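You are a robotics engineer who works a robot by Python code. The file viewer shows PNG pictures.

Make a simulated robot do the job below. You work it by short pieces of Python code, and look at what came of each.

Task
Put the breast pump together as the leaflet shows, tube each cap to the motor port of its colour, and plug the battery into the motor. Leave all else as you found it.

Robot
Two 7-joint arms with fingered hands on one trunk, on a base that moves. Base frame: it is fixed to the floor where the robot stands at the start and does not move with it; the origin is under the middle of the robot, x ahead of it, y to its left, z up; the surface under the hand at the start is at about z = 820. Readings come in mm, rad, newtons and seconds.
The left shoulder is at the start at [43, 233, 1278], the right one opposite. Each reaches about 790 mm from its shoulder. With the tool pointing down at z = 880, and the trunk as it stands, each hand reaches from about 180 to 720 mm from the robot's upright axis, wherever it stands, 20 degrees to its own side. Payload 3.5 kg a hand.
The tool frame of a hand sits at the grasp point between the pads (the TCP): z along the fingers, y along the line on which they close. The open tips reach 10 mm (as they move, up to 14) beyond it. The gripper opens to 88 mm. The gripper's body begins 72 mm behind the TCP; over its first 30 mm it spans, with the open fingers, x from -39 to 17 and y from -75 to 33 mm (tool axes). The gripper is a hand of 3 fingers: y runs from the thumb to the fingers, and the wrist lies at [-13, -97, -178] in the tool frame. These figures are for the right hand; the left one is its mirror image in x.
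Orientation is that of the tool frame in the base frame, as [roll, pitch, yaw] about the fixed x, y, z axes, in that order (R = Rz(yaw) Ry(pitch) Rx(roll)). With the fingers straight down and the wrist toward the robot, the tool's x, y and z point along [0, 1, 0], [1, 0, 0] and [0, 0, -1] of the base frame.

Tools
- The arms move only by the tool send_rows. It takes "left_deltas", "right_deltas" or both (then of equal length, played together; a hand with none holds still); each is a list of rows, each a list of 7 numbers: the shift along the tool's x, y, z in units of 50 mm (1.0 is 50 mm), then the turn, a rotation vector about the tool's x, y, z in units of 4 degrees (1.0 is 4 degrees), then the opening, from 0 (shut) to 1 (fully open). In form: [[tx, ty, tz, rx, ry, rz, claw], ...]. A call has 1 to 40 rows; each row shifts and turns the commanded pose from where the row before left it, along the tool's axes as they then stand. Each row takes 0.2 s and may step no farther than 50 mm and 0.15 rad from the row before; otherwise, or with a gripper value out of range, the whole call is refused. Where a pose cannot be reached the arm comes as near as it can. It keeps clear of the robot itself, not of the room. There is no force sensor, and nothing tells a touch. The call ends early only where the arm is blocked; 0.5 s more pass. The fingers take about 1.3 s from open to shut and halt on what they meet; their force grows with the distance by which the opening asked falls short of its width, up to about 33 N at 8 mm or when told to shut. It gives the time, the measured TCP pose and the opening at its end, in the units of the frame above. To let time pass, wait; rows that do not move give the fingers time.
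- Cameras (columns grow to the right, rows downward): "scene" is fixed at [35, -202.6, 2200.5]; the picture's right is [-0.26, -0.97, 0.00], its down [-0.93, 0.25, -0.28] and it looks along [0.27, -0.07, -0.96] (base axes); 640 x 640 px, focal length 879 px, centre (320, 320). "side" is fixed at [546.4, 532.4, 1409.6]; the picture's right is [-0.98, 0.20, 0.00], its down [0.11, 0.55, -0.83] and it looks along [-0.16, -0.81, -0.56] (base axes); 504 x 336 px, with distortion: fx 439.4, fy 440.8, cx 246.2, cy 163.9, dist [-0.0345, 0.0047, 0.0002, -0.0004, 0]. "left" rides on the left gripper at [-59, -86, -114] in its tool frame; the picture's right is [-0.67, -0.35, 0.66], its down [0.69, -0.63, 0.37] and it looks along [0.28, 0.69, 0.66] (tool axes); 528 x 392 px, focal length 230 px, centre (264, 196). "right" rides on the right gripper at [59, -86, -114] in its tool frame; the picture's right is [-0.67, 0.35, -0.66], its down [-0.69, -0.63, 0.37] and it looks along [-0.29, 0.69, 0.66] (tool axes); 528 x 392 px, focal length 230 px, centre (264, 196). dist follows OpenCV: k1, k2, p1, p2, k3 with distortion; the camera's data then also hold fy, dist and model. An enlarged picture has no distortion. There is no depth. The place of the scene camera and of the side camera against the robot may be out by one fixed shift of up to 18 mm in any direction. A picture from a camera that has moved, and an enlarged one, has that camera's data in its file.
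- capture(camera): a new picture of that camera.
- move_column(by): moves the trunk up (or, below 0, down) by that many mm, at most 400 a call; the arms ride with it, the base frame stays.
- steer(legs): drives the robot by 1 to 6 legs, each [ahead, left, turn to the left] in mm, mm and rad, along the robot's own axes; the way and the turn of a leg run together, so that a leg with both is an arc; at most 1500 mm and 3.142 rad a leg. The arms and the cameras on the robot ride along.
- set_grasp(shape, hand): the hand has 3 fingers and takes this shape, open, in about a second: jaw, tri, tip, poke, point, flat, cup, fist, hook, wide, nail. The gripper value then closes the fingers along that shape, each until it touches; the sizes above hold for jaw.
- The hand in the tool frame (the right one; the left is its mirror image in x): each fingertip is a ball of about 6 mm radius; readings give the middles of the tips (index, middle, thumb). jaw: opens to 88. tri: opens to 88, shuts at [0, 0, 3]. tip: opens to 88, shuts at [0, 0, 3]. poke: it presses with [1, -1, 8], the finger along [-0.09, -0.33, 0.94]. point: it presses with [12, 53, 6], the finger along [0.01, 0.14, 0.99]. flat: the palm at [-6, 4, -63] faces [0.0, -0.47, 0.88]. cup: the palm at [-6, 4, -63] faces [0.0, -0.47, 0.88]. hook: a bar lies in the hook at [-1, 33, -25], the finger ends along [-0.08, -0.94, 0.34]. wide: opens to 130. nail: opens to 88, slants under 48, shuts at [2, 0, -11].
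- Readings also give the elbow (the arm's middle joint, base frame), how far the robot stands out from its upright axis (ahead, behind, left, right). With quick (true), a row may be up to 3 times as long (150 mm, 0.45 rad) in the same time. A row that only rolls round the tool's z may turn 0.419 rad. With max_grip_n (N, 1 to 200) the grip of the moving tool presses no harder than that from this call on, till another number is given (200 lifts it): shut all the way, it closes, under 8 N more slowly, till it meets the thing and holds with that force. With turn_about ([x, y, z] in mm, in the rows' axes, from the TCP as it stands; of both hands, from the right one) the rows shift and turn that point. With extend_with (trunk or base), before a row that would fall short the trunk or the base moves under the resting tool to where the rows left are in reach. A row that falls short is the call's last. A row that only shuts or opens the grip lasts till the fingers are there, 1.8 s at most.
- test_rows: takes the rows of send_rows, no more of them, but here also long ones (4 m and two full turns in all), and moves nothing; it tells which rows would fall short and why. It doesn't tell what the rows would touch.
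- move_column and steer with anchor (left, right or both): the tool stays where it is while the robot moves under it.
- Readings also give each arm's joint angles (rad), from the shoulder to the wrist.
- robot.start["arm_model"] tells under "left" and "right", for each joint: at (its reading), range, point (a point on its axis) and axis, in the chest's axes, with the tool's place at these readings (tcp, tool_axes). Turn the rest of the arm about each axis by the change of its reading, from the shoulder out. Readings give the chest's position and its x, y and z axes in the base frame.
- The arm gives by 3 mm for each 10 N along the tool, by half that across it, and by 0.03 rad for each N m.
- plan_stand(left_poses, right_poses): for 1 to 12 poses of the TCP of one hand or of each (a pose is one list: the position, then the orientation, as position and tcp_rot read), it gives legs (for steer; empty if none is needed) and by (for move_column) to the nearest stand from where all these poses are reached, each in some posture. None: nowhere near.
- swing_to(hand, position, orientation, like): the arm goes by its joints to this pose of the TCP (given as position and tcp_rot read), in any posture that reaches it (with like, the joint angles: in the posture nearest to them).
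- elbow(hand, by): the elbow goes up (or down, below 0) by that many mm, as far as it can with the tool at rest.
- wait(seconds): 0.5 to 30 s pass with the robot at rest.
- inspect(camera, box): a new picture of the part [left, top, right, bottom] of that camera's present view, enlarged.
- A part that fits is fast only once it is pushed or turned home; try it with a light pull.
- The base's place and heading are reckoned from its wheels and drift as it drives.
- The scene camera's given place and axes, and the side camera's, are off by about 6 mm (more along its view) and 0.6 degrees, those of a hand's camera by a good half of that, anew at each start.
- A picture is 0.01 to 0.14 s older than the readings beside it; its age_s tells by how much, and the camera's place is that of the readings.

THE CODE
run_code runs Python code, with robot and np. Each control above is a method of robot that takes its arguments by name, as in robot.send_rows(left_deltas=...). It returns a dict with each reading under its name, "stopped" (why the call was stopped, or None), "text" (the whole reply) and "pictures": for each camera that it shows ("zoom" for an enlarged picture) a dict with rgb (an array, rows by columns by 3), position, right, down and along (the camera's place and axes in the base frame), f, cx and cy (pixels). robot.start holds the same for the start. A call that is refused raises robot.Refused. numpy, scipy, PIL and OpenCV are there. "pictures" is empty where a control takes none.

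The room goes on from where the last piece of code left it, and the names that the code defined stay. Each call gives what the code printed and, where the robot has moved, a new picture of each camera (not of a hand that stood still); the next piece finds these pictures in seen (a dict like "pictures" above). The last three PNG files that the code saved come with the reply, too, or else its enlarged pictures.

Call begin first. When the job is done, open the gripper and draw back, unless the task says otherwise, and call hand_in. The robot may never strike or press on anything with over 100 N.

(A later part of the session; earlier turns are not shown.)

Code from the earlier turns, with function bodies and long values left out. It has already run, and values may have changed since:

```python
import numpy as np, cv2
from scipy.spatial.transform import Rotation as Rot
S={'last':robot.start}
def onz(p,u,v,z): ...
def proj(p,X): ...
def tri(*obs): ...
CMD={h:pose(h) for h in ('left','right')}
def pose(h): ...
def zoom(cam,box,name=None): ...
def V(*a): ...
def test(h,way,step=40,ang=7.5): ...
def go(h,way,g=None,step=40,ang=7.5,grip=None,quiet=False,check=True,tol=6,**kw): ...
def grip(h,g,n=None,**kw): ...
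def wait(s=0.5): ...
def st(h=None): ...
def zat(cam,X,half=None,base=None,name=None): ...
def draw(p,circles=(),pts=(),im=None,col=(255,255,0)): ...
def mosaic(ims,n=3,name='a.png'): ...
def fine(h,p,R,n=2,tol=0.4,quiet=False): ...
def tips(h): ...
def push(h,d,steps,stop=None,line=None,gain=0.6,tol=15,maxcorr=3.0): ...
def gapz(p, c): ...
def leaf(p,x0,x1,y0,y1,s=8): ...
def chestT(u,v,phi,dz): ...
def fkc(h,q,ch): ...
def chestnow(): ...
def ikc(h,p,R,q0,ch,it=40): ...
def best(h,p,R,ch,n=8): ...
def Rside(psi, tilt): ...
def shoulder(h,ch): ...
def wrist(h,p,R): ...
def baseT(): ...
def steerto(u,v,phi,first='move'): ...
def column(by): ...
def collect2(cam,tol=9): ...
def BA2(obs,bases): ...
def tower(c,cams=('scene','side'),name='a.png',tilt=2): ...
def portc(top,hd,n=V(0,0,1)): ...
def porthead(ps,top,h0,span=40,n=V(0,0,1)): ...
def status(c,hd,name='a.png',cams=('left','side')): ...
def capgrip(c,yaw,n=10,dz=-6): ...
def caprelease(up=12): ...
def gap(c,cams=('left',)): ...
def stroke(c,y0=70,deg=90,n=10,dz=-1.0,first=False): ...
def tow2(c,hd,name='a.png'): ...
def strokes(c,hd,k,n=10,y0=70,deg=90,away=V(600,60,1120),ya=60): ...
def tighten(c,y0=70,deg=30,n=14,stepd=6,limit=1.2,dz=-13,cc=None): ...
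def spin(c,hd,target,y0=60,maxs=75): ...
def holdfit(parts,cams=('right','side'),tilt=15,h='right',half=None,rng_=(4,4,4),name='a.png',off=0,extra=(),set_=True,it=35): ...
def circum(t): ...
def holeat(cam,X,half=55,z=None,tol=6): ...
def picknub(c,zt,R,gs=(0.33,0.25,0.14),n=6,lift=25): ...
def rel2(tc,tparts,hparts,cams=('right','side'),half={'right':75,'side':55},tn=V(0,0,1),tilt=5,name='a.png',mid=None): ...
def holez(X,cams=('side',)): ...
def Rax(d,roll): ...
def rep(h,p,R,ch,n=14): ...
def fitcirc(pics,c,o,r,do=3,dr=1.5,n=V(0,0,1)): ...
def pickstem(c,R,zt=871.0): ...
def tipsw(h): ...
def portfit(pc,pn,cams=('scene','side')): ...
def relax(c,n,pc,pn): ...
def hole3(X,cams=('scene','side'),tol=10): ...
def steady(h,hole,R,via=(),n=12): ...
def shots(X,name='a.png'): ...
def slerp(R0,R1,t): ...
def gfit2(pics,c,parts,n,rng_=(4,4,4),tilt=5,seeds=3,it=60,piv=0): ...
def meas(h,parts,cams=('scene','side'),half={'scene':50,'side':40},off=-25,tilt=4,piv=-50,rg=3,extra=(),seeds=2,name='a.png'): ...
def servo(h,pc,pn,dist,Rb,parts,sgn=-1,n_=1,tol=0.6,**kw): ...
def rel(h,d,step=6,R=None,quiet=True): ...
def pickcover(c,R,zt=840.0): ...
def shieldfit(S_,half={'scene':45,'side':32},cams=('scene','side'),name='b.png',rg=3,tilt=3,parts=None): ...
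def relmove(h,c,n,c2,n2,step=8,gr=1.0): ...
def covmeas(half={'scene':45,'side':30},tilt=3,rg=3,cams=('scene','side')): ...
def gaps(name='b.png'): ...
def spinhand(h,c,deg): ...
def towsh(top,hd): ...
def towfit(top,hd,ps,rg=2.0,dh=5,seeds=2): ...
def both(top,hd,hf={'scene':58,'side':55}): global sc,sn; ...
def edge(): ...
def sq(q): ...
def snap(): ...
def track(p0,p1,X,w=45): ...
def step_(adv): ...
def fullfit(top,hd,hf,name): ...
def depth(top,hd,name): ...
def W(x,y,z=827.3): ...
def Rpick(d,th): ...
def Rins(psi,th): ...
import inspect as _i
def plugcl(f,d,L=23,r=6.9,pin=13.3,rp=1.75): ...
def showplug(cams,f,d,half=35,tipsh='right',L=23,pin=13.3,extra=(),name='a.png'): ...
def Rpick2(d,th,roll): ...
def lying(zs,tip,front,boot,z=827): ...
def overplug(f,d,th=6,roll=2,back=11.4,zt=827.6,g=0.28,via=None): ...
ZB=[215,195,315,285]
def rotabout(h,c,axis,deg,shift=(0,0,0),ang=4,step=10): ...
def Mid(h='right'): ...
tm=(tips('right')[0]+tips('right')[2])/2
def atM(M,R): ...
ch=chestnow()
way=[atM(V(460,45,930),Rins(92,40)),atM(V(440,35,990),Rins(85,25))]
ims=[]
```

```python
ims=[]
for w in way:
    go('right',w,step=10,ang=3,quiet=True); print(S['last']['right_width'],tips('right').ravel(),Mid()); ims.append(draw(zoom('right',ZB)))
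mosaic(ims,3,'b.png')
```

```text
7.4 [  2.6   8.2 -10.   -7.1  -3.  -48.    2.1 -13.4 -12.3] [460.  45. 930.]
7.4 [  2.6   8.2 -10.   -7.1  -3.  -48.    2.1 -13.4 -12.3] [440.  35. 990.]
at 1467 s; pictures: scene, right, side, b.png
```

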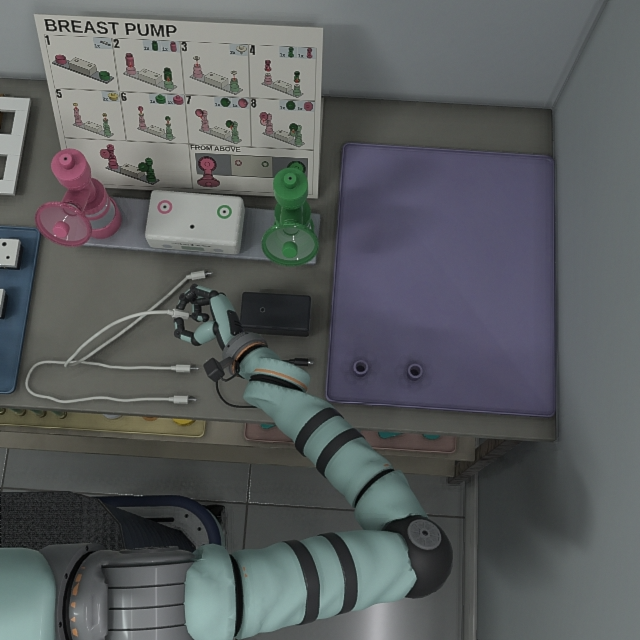

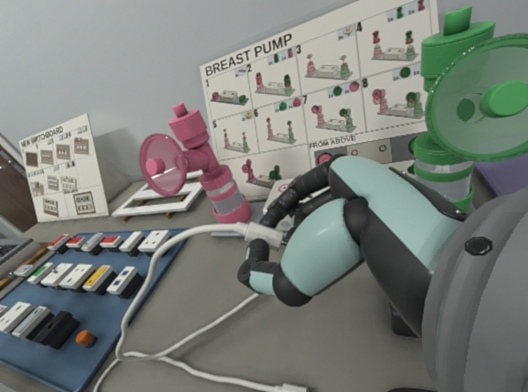

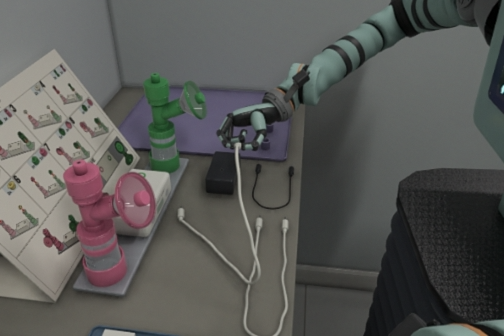

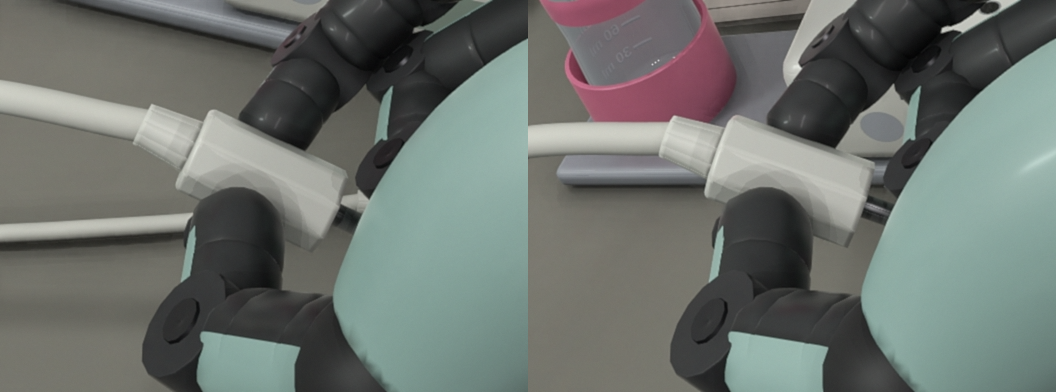

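```python
way=[atM(V(465,40,930),Rins(92,55)),atM(V(488,25,865),Rins(92,90)),atM(V(488,22,846),Rins(92,100))]
ims=[]
for w in way:
    go('right',w,step=12,ang=5,quiet=True); print(S['last']['right_width'],tips('right').ravel(),Mid()); ims.append(draw(zoom('right',ZB)))
for n in (10,15):
    grip('right',0.0,n); wait(2); print(n,S['last']['right_width'],tips('right').ravel()); ims.append(draw(zoom('right',ZB)))
wait(4); print(S['last']['right_width'],tips('right').ravel()); ims.append(draw(zoom('right',ZB)))
mosaic(ims,3,'b.png')
```

```text
7.4 [  2.6   8.2 -10.   -7.1  -3.  -48.    2.1 -13.4 -12.3] [465.  40. 930.]
7.3 [  2.6   8.2 -10.   -7.1  -3.  -48.    2.1 -13.4 -12.3] [488.  25. 865.]
7.3 [  2.6   8.2 -10.   -7.1  -3.  -48.    2.1 -13.4 -12.3] [488.  22. 846.]
right [492.41  17.68 836.  ] err [ 1.67 -0.16  0.57] rot [-0.07 -0.37  0.33] w 7.5 elb [ 239. -196. 1089.]
10 7.5 [  3.5   7.2 -11.9  -7.6  -2.6 -49.1   3.4 -13.4 -11.9]
right [492.45  17.59 836.  ] err [ 1.7  -0.25  0.57] rot [-0.07 -0.37  0.33] w 6.0 elb [ 239. -196. 1089.]
15 6.4 [  3.    7.5 -11.5  -7.6  -2.6 -49.1   2.5 -11.3 -11.6]
6.4 [  3.    7.5 -11.5  -7.6  -2.6 -49.1   2.5 -11.3 -11.6]
at 1489 s; pictures: scene, right, side, b.png
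```

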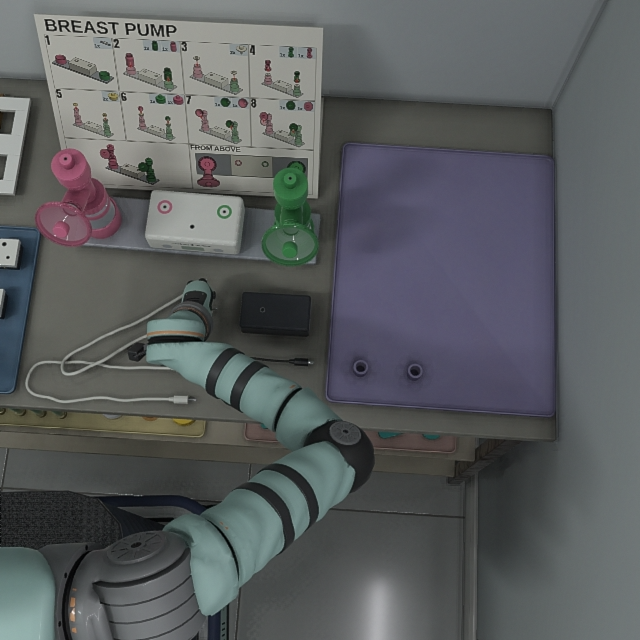

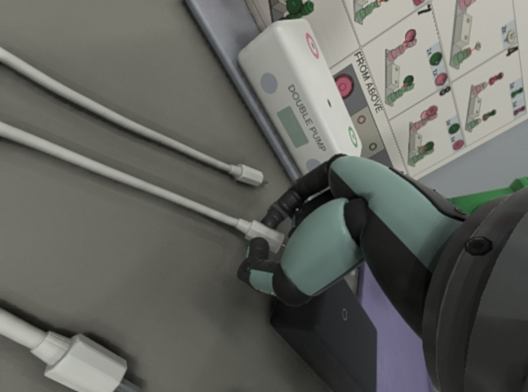

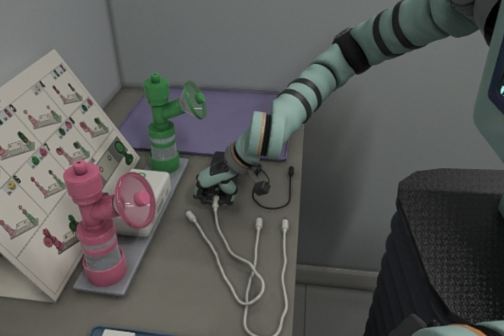

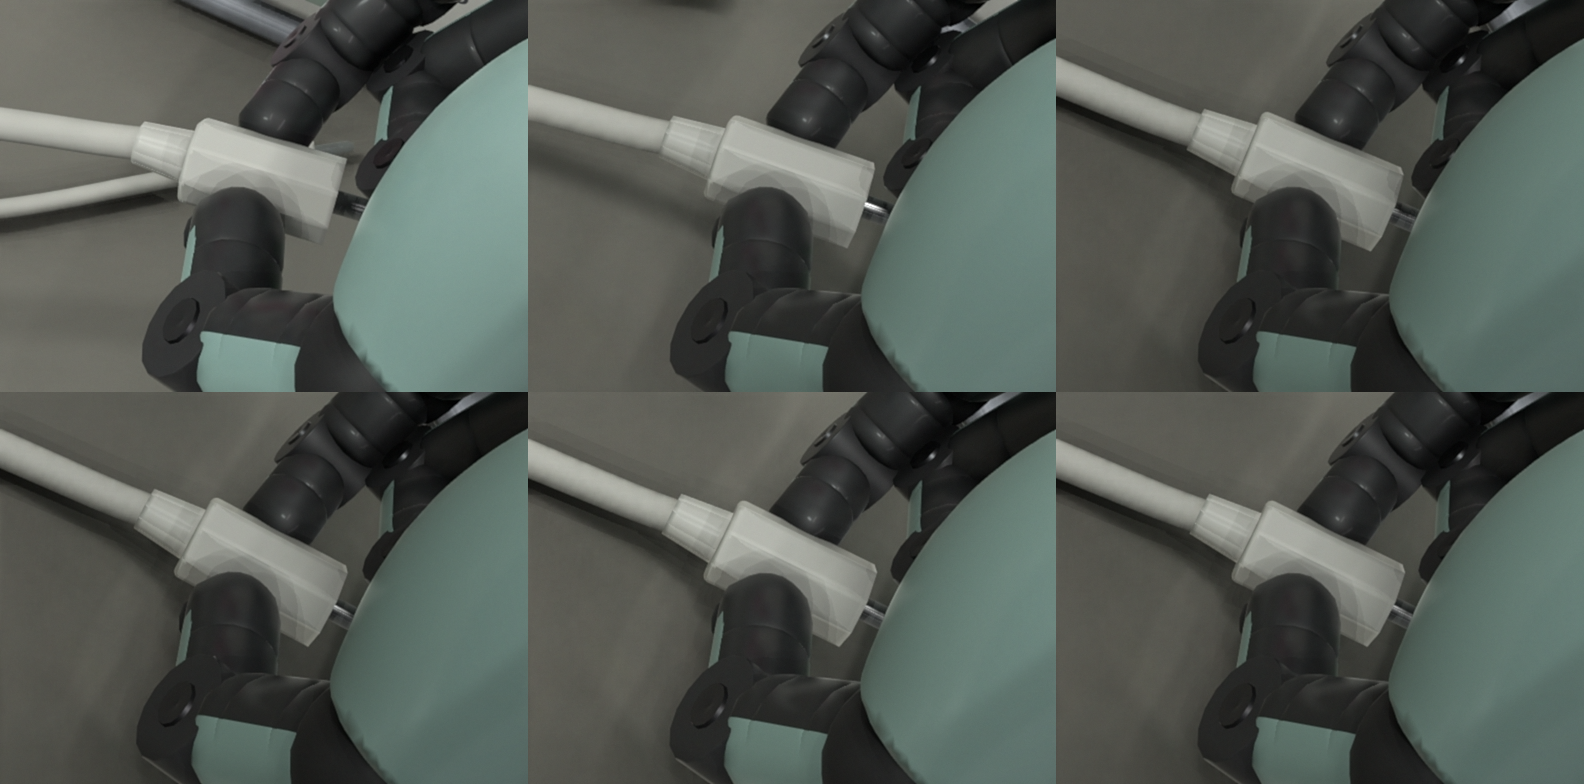

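```python
ims=[]
grip('right',0.0,22); wait(2); print(S['last']['right_width'],tips('right').ravel()); ims.append(draw(zoom('right',ZB)))
wait(3); print(S['last']['right_width'],tips('right').ravel()); ims.append(draw(zoom('right',ZB)))
grip('right',0.0,5)
go('right',atM(V(488,22,828.5),Rins(92,100)),step=5,quiet=True); ims.append(draw(zoom('right',ZB)))
grip('right',0.26,5)
go('right',atM(V(488,22,870),Rins(92,112)),step=15,quiet=True); wait(0.5)
mosaic(ims,3,'b.png')
zs=zat('scene',V(488,20,827),half=25); zd=zat('side',V(488,20,827),half=25); mosaic([draw(zs),draw(zd)],2,'a.png')
```

```text
right [492.41  17.68 836.  ] err [ 1.67 -0.16  0.57] rot [-0.07 -0.37  0.33] w 5.8 elb [ 239. -196. 1089.]
5.9 [  2.7   7.2  -9.7  -7.6  -2.6 -49.1   2.5 -11.3 -11.6]
5.9 [  2.7   7.2  -9.7  -7.6  -2.6 -49.1   2.5 -11.3 -11.6]
right [492.41  17.68 836.  ] err [ 1.67 -0.16  0.57] rot [-0.07 -0.37  0.33] w 5.6 elb [ 239. -196. 1089.]
right [491.36  17.95 819.3 ] err [0.62 0.1  1.37] rot [-0.07 -0.37  0.33] w 23.5 elb [ 237. -193. 1083.]
at 1502 s; pictures: scene, right, side, b.png, a.png
```

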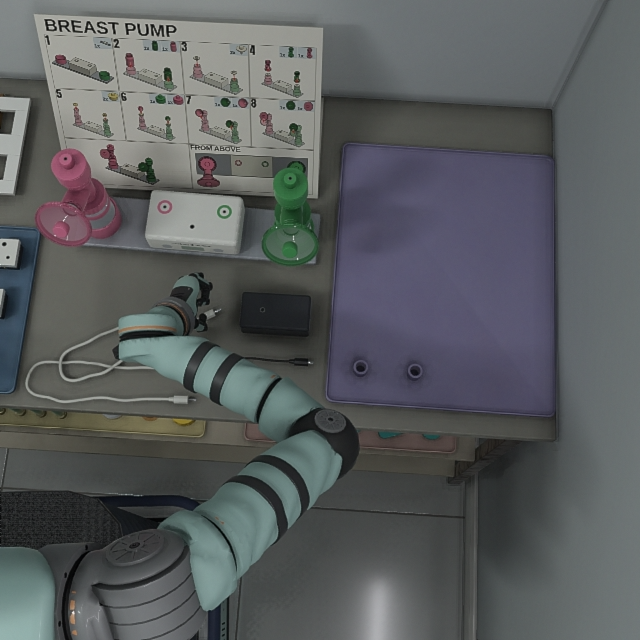

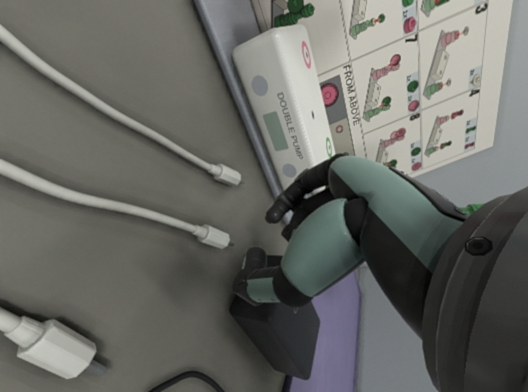

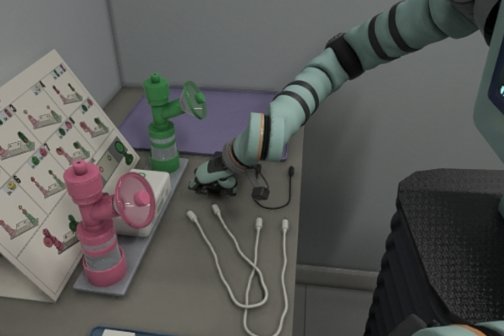

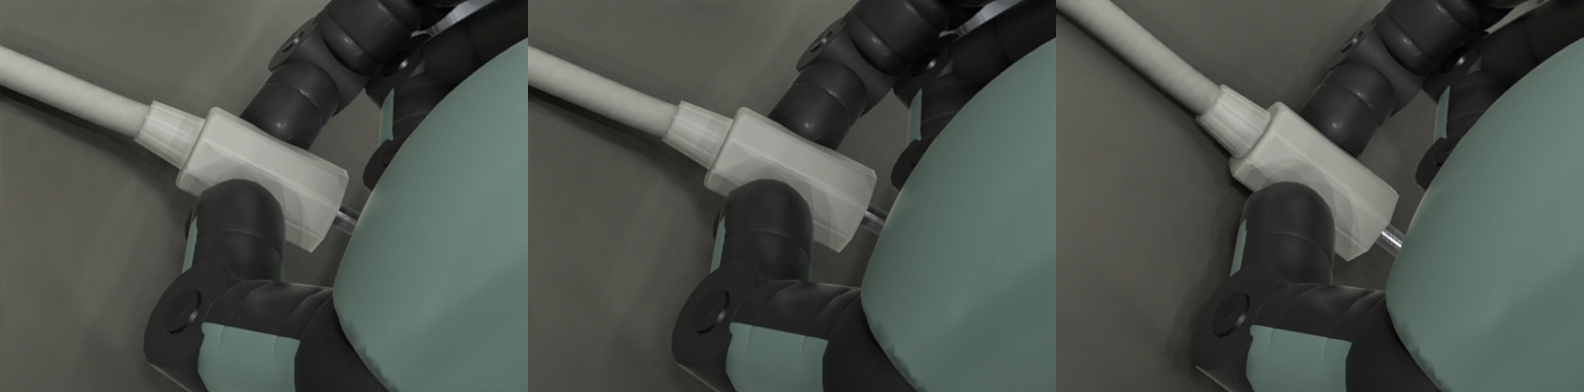

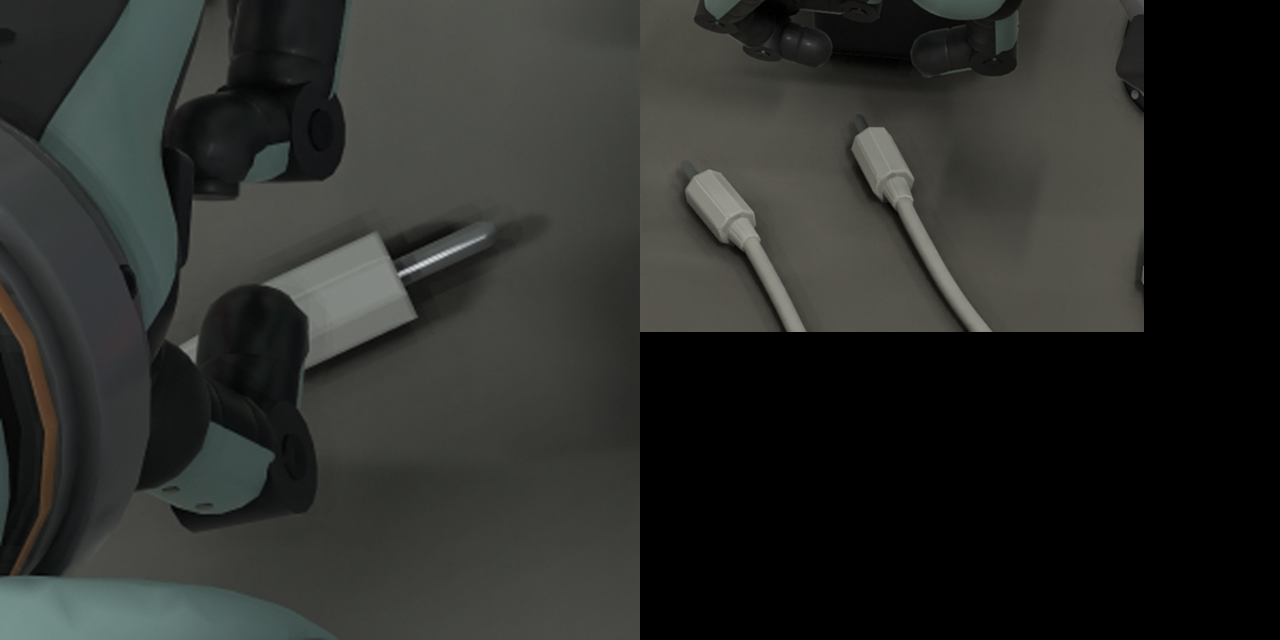

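```python
a=onz(zs,497,230,827); b=onz(zs,397,276,827); print(tri((zs,497,230),(zd,218,115)))
bb=onz(zd,259,200,827); print(a,b,bb)
d=(a-bb)/np.linalg.norm(a-bb); f=a-d*13.4; print(f,d,(a-b)/np.linalg.norm(a-b))
TM=V(2.0,-1.0,-11.0)
def overnail(f,d,th=25,back=13,zt=827.0,g=0.26,via=None,hover=12):
    Rp=Rpick(d,th); M=f-d*back; M[2]=zt; pg=M-Rp@TM
    go('right',(via or [])+[(pg+V(0,0,35),Rp)],g=g,quiet=True)
    fine('right',pg+V(0,0,hover),Rp)
    return pg,Rp
pg,Rp=overnail(f,d)
rel('right',V(0,0,-7)); wait(0.5); print(pose('right')[0]-pg,tipsw('right'))
showplug(['scene','side','right'],f,d,half=30,L=22.5)
```

```text
(array([502.32,  -1.76, 826.78]), array([0.05, 0.05]))
[502.2   -1.79 827.  ] [495.3  10.2 827. ] [482.13  36.02 827.  ]
[495.92  10.05 827.  ] [ 0.47 -0.88  0.  ] [ 0.5  -0.87 -0.  ]
fine right [493.9   15.88 829.1 ] err [ 0.17 -0.41 -0.78] rot [ 0.08 -0.11 -0.08] elb [ 252. -206. 1110.]
[-1.55  1.73  6.22] [array([505.09,  32.07, 832.86]), array([484.78,  25.62, 863.7 ]), array([471.9 ,  15.05, 833.33])]
at 1505 s; pictures: scene, right, side, a.png
```

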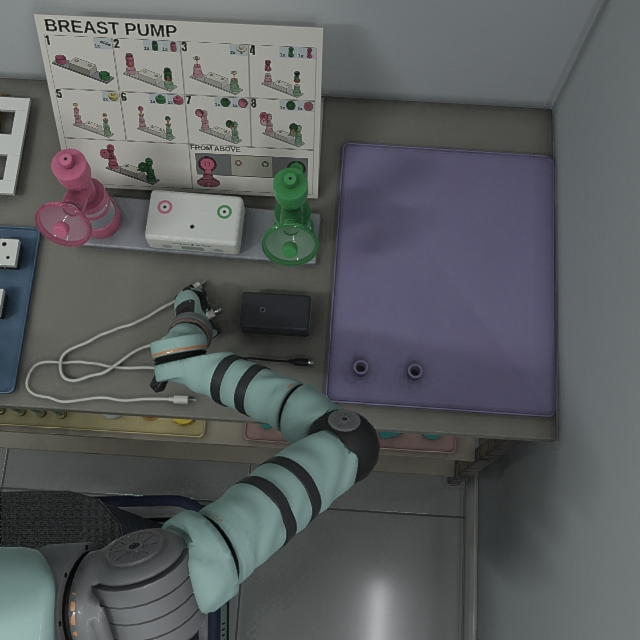

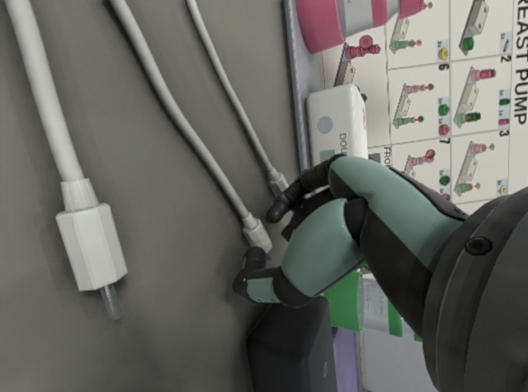

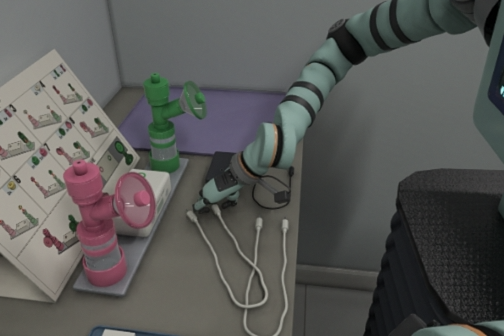

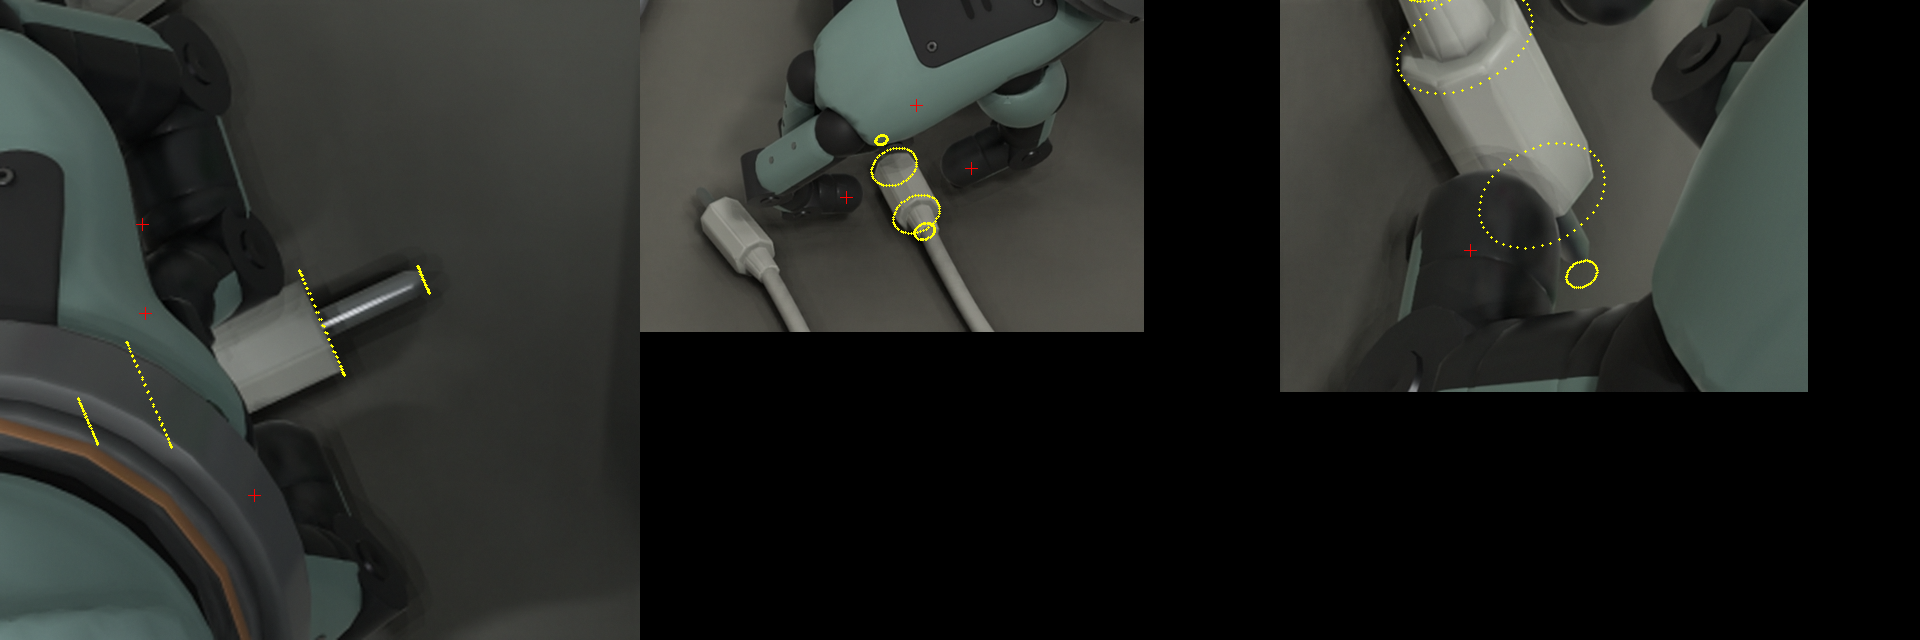

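```python
push('right',V(0,0,-1),[3,1.5,1.2,1.2,1.2],stop=2.2)
print(tipsw('right'))
```

```text
meas [494.13  17.02 820.2 ] lag 1.1 side [0.23 1.14 0.  ] rot [0. 0. 0.] w 23.1 tipz [-10.6 -40.2 -11.3]
meas [493.02  17.47 818.4 ] lag 0.8 side [-0.89  1.59  0.  ] rot [0. 0. 0.] w 23.1 tipz [-10.6 -40.2 -11.3]
meas [494.88  17.61 818.5 ] lag 2.1 side [0.98 1.73 0.  ] rot [0. 0. 0.] w 23.2 tipz [-10.6 -40.2 -11.3]
meas [494.75  17.67 818.3 ] lag 3.1 side [0.85 1.79 0.  ] rot [ 0.15 -0.04 -0.01] w 23.4 tipz [-11.3 -40.2 -10.9]
[array([506.59,  31.56, 827.7 ]), array([487.32,  25.16, 857.91]), array([475.32,  14.12, 827.48])]
at 1507 s; pictures: scene, right, side
```

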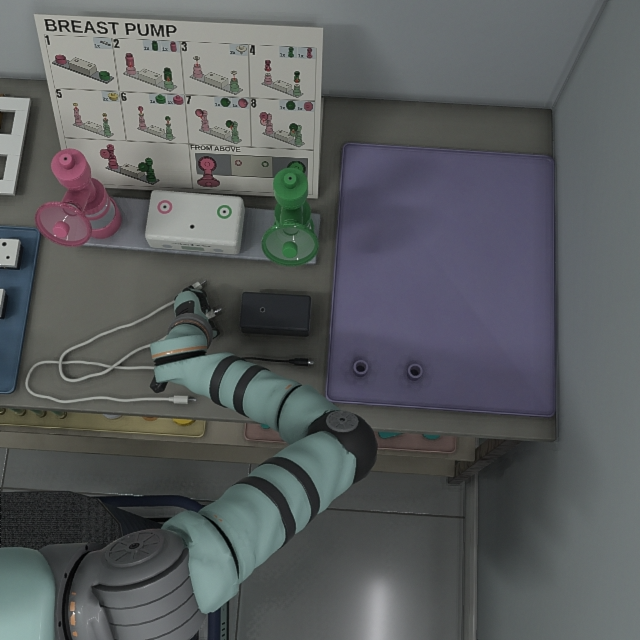

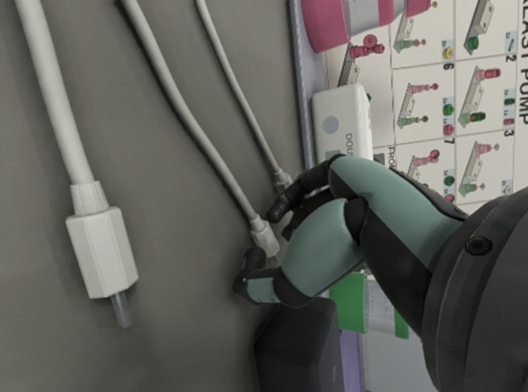

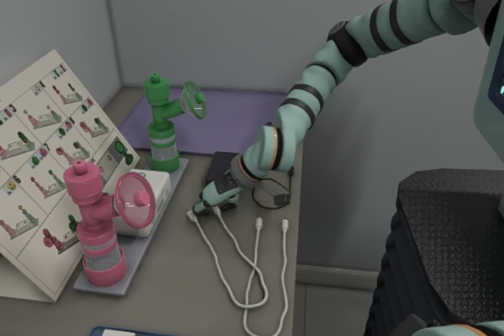

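```python
rel('right',V(0,0,1.7))
ims=[draw(zoom('right',ZB))]
grip('right',0.0,5); wait(0.5); print(S['last']['right_width'],tips('right').ravel(),pose('right')[0]); ims.append(draw(zoom('right',ZB)))
rel('right',V(0,0,9),step=9); ims.append(draw(zoom('right',ZB))); print(S['last']['right_width'],tips('right').ravel(),pose('right')[0])
for n in (12,20):
    grip('right',0.0,n); wait(1.5); print(n,S['last']['right_width'],tips('right').ravel()); ims.append(draw(zoom('right',ZB)))
    if S['last']['right_width']<3: break
wait(3); print(S['last']['right_width'],tips('right').ravel()); ims.append(draw(zoom('right',ZB)))
mosaic(ims,3,'b.png')
```

```text
right [494.58  16.97 818.5 ] err [0.67 1.09 1.6 ] rot [0. 0. 0.] w 13.5 elb [ 249. -204. 1102.]
10.8 [  3.2   9.3 -12.   -7.1  -2.7 -41.8   2.  -12.7 -12.9] [493.84  17.55 817.5 ]
8.8 [  3.2   9.4  -9.7  -6.5  -2.8 -44.8   2.  -12.7 -12.9] [493.33  16.31 827.2 ]
right [493.39  16.12 827.2 ] err [-0.51  0.24  1.3 ] rot [0. 0. 0.] w 8.7 elb [ 248. -203. 1104.]
12 8.0 [  3.6   9.  -10.4  -6.9  -1.7 -47.9   2.  -12.7 -12.9]
right [493.39  16.12 827.1 ] err [-0.51  0.24  1.2 ] rot [0. 0. 0.] w 7.2 elb [ 248. -203. 1104.]
20 7.1 [  2.8   7.5  -9.8  -6.   -2.3 -48.3   2.  -11.6 -12.2]
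7.1 [  4.5   7.9 -10.7  -6.   -2.3 -48.3   2.  -12.4 -11. ]
at 1517 s; pictures: scene, right, side, b.png
```

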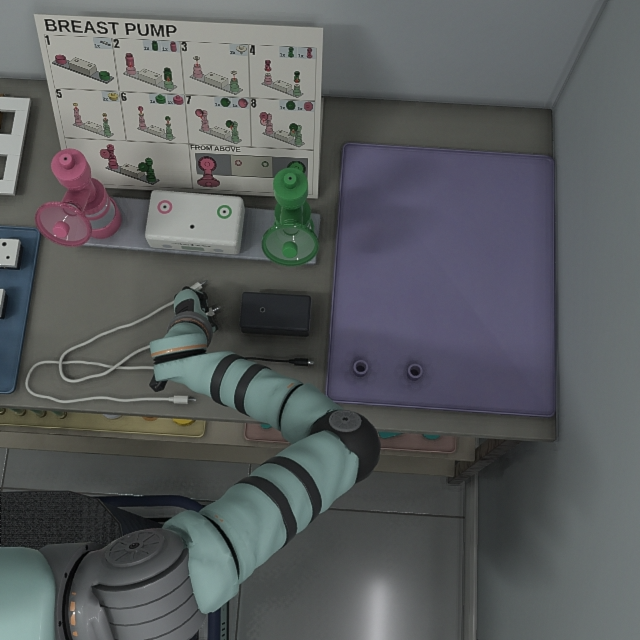

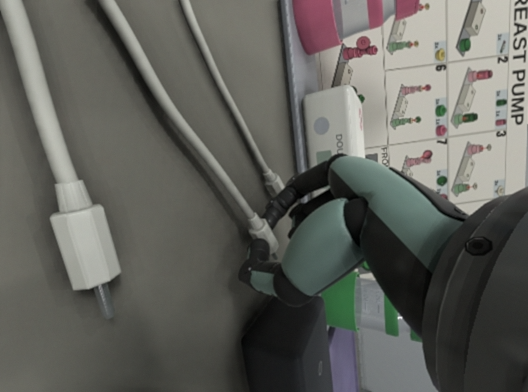

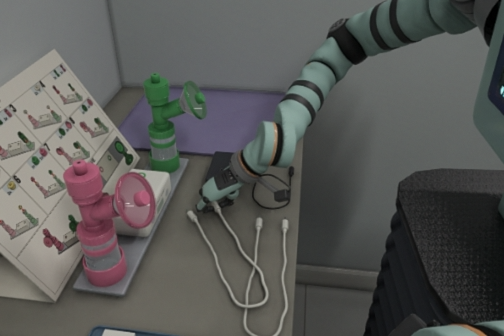

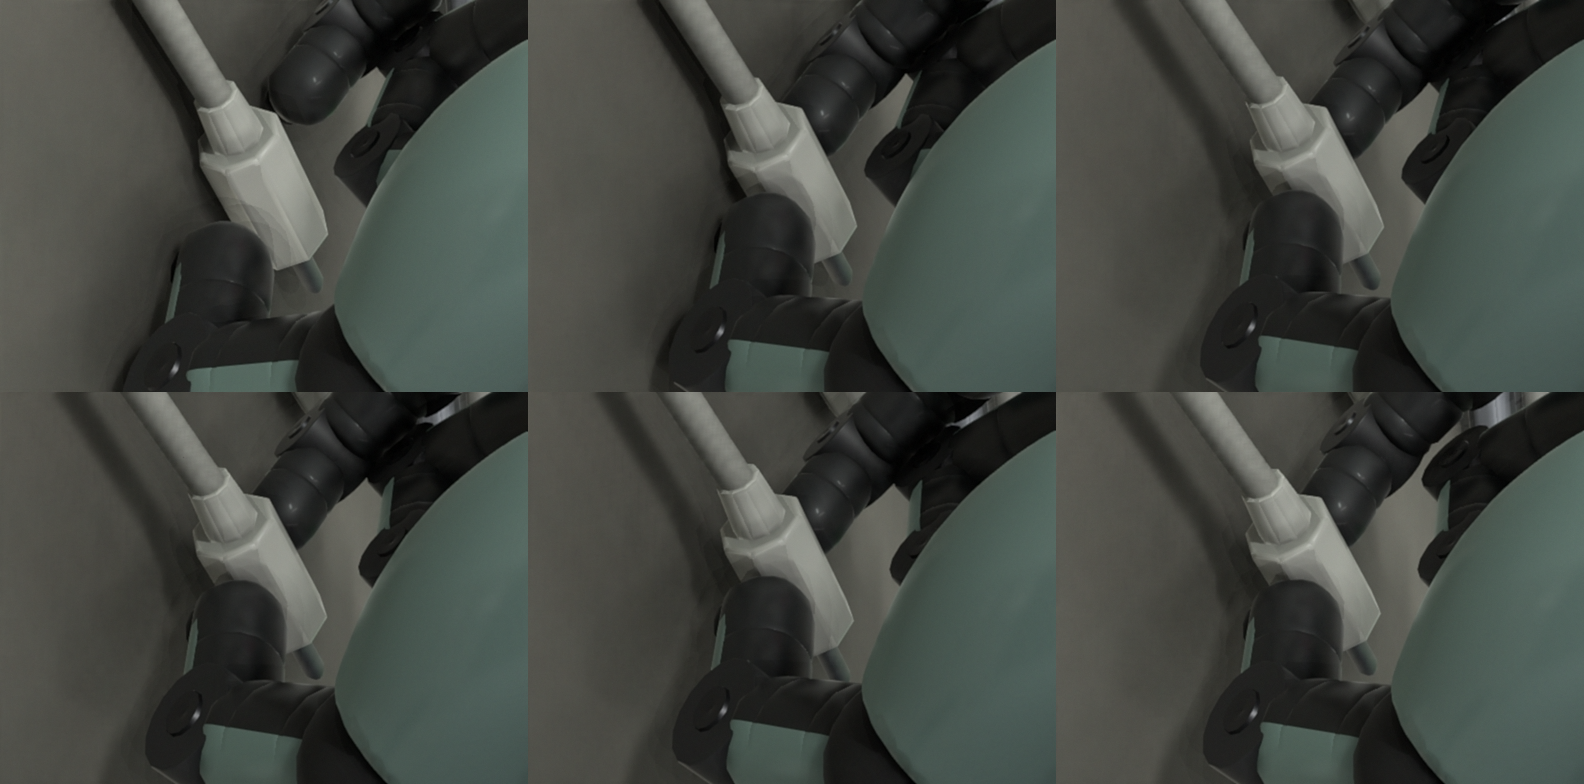

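```python
grip('right',0.0,17)
tm=(tips('right')[0]+tips('right')[2])/2; print(tm)
way=[atM(V(500,35,880),Rins(110,98)),atM(V(520,50,915),Rins(95,72)),atM(V(545,70,935),Rins(70,45)),atM(V(570,85,945),Rins(45,25))]
print(test('right',way)); ims=[]
for w in way:
    go('right',w,step=12,ang=4,quiet=True); print(S['last']['right_width'],tips('right').ravel(),Mid()); ims.append(draw(zoom('right',ZB)))
    if S['last']['right_width']<3: break
wait(2); ims.append(draw(zoom('right',ZB))); st('right')
mosaic(ims,3,'b.png')
```

```text
right [493.39  16.12 827.1 ] err [-0.51  0.24  1.2 ] rot [0. 0. 0.] w 7.1 elb [ 248. -203. 1104.]
[  3.25  -2.25 -10.85]
every row is in reach
7.3 [  2.7   8.3 -11.   -6.   -2.3 -48.3   1.8 -12.6 -10. ] [500.45  34.06 879.79]
7.3 [  2.7   8.3 -11.   -6.   -2.3 -48.3   1.8 -12.6 -10. ] [520.17  49.17 914.36]
7.3 [  3.2   7.1 -10.6  -6.   -2.3 -48.3   1.8 -12.6 -10. ] [544.48  70.04 934.08]
6.7 [  3.2   7.1 -10.6  -6.   -2.3 -48.3   0.9 -12.7 -11.3] [569.19  84.97 943.95]
right [576.69  90.71 938.3 ] x [0.3  0.3  0.91] y [ 0.71 -0.7  -0.01] z [ 0.64  0.65 -0.42] w 6.8 J [ 0.19  0.36 -0.37  1.76 -0.1  -0.81  2.26] el [ 141. -103.  978.]
at 1530 s; pictures: scene, right, side, b.png
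```

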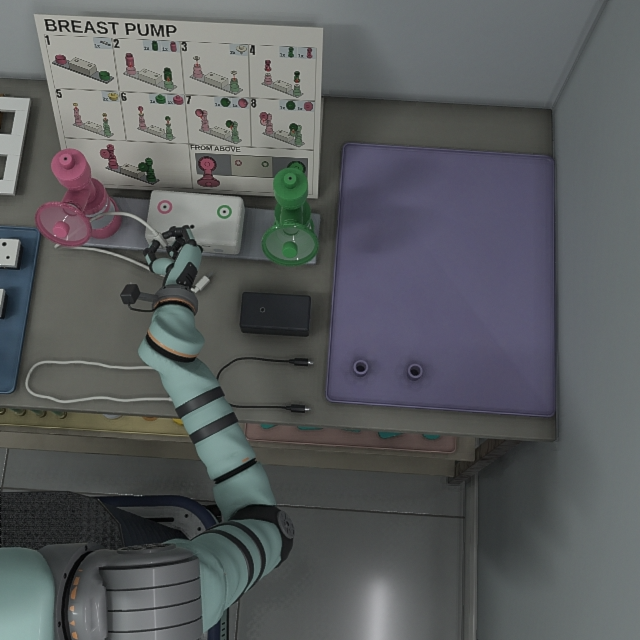

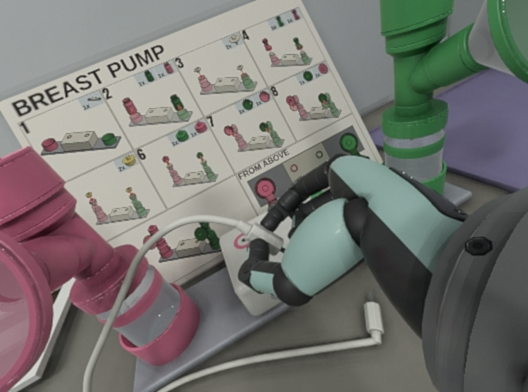

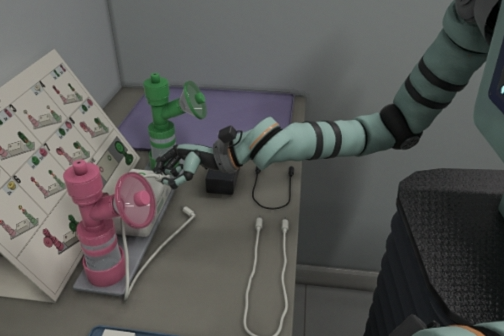

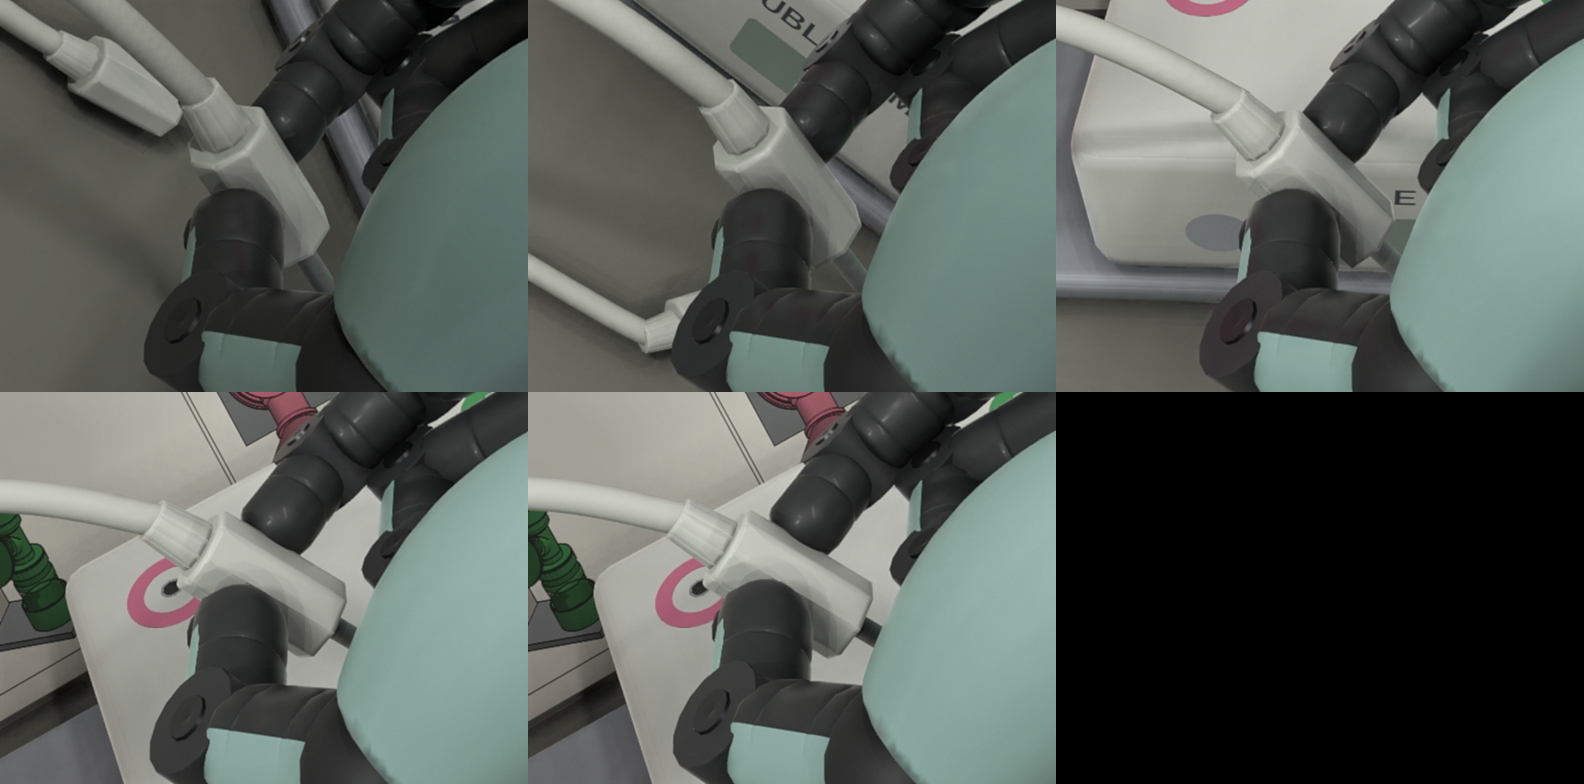

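```python
ims=[draw(zoom('right',ZB))]
for th in (17,9,1):
    go('right',atM(V(560,75,945),Rins(45,th)),step=2,ang=0.5,quiet=True); print(S['last']['right_width'],tips('right').ravel(),Mid()); ims.append(draw(zoom('right',ZB)))
    if S['last']['right_width']<3: break
wait(5); ims.append(draw(zoom('right',ZB))); st('right')
mosaic(ims,3,'b.png')
```

```text
6.1 [  3.    8.1 -10.5  -6.   -2.3 -48.3   1.7 -11.1 -10.5] [560.58  74.52 944.04]
6.1 [  3.    8.1 -10.5  -6.   -2.3 -48.3   1.7 -11.1 -10.5] [560.68  74.61 944.06]
6.2 [  3.    8.1 -10.5  -6.   -2.3 -48.3   1.7 -11.1 -10.5] [560.77  74.71 944.09]
right [569.    80.11 944.1 ] x [0.01 0.01 1.  ] y [ 0.71 -0.7  -0.  ] z [ 0.7   0.71 -0.02] w 6.2 J [ 0.05  0.06 -0.08  1.6  -0.63 -0.07  2.29] el [ 94. -29. 954.]
at 1546 s; pictures: scene, right, side, b.png
```

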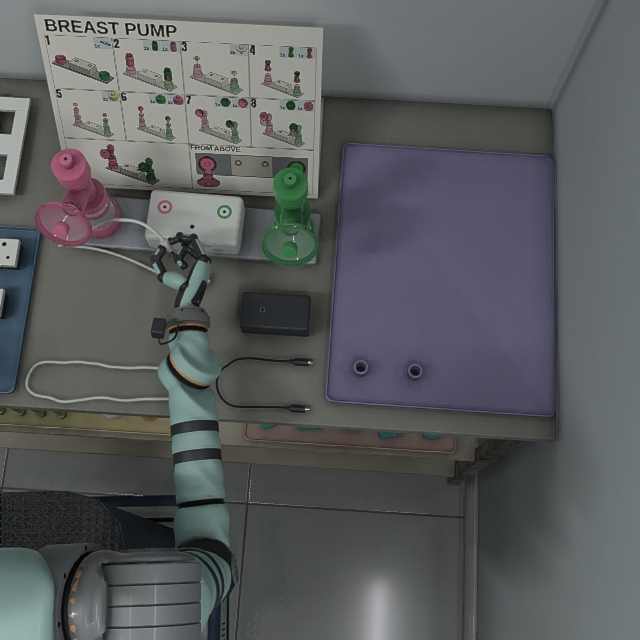

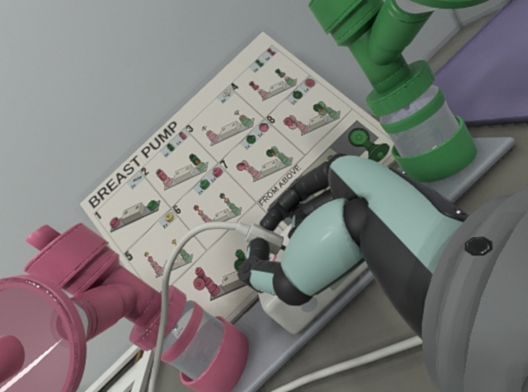

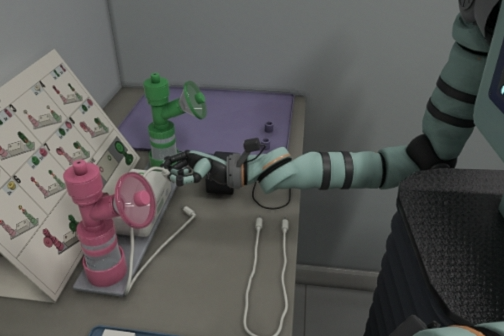

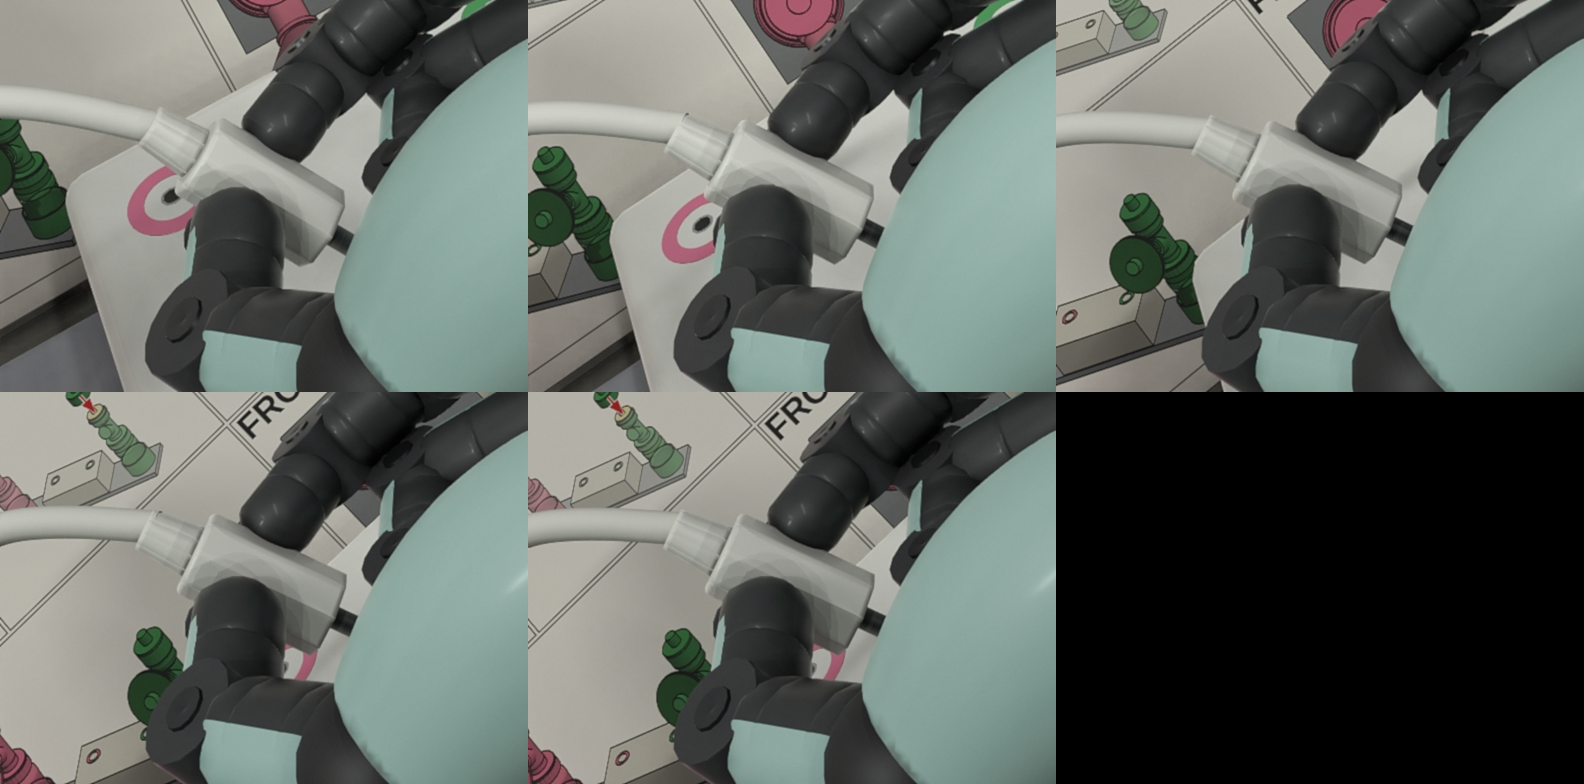

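```python
M=Mid()
zs=zat('scene',M,half=25); zd=zat('side',M,half=22); zr=zoom('right',ZB)
mosaic([draw(zs),draw(zd),draw(zr)],3,'a.png')
```

```text
at 1546 s; pictures: a.png
```

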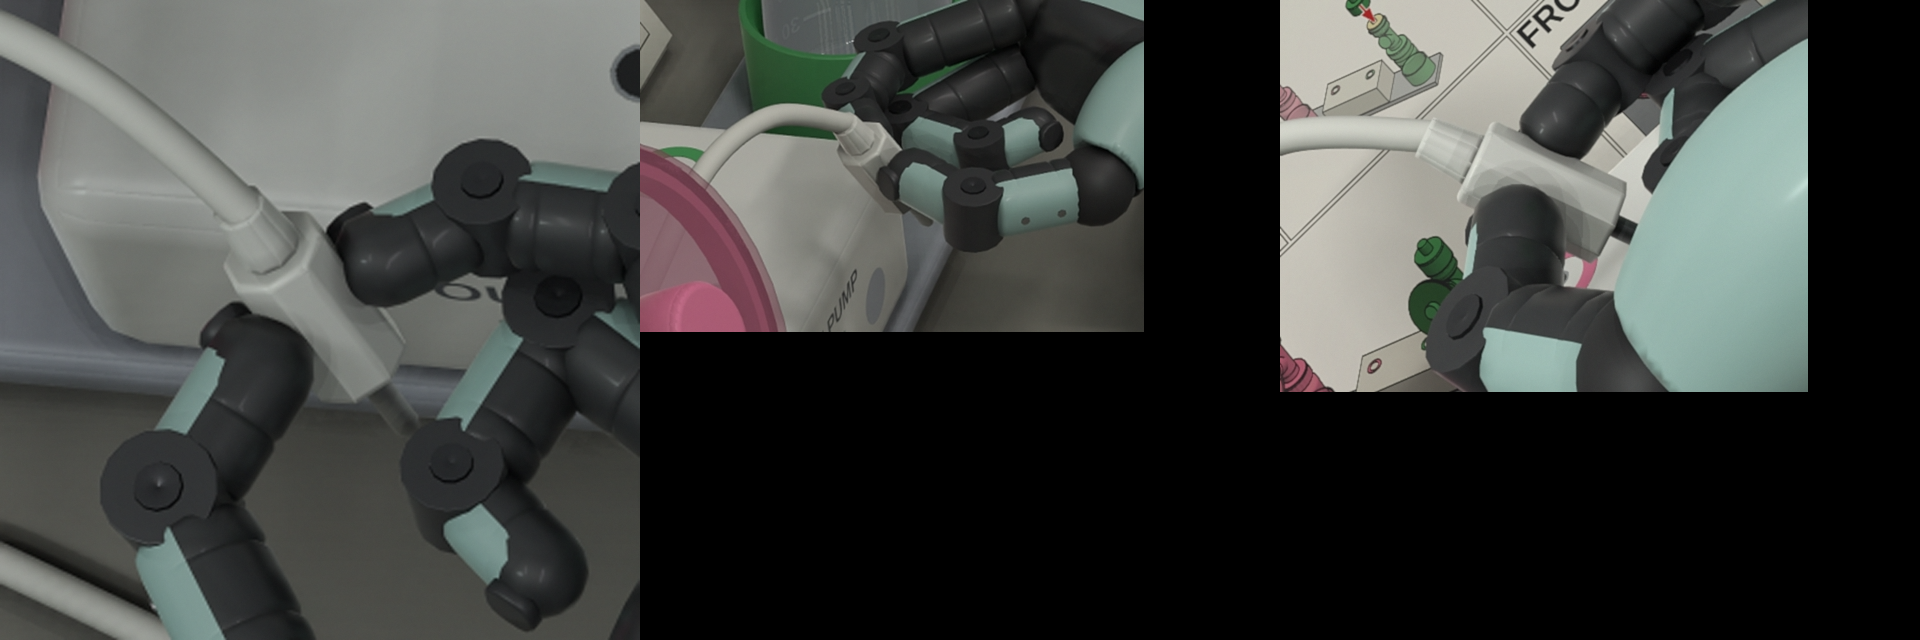

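```python
t_,e=tri((zs,412,432),(zd,291,222)); b_,e2=tri((zs,240,208),(zd,212,124)); print(t_,e,b_,e2,np.linalg.norm(t_-b_))
ax=(t_-b_)/np.linalg.norm(t_-b_); p,R=pose('right'); print('axis',ax,'tilt',np.degrees(np.arccos(-ax[2])),'tool',R.T@ax,'theta',np.degrees(np.arcsin((R.T@ax)[2])),'tip tool',R.T@(t_-p),'boot tool',R.T@(b_-p))
print(proj(zr,b_),proj(zr,t_))
```

```text
[555.16  66.6  922.26] [0.07 0.07] [566.7   81.95 960.82] [0.79 0.79] 43.07480208598836
axis [-0.27 -0.36 -0.9 ] tilt 26.473333116708787 tool [-0.9   0.06 -0.43] theta -25.289013982681304 tip tool [-22.15  -0.29 -18.98] boot tool [16.7  -3.   -0.58]
[140.87 131.83] [404.99 255.23]
at 1546 s; pictures: none, as the robot has not moved
```

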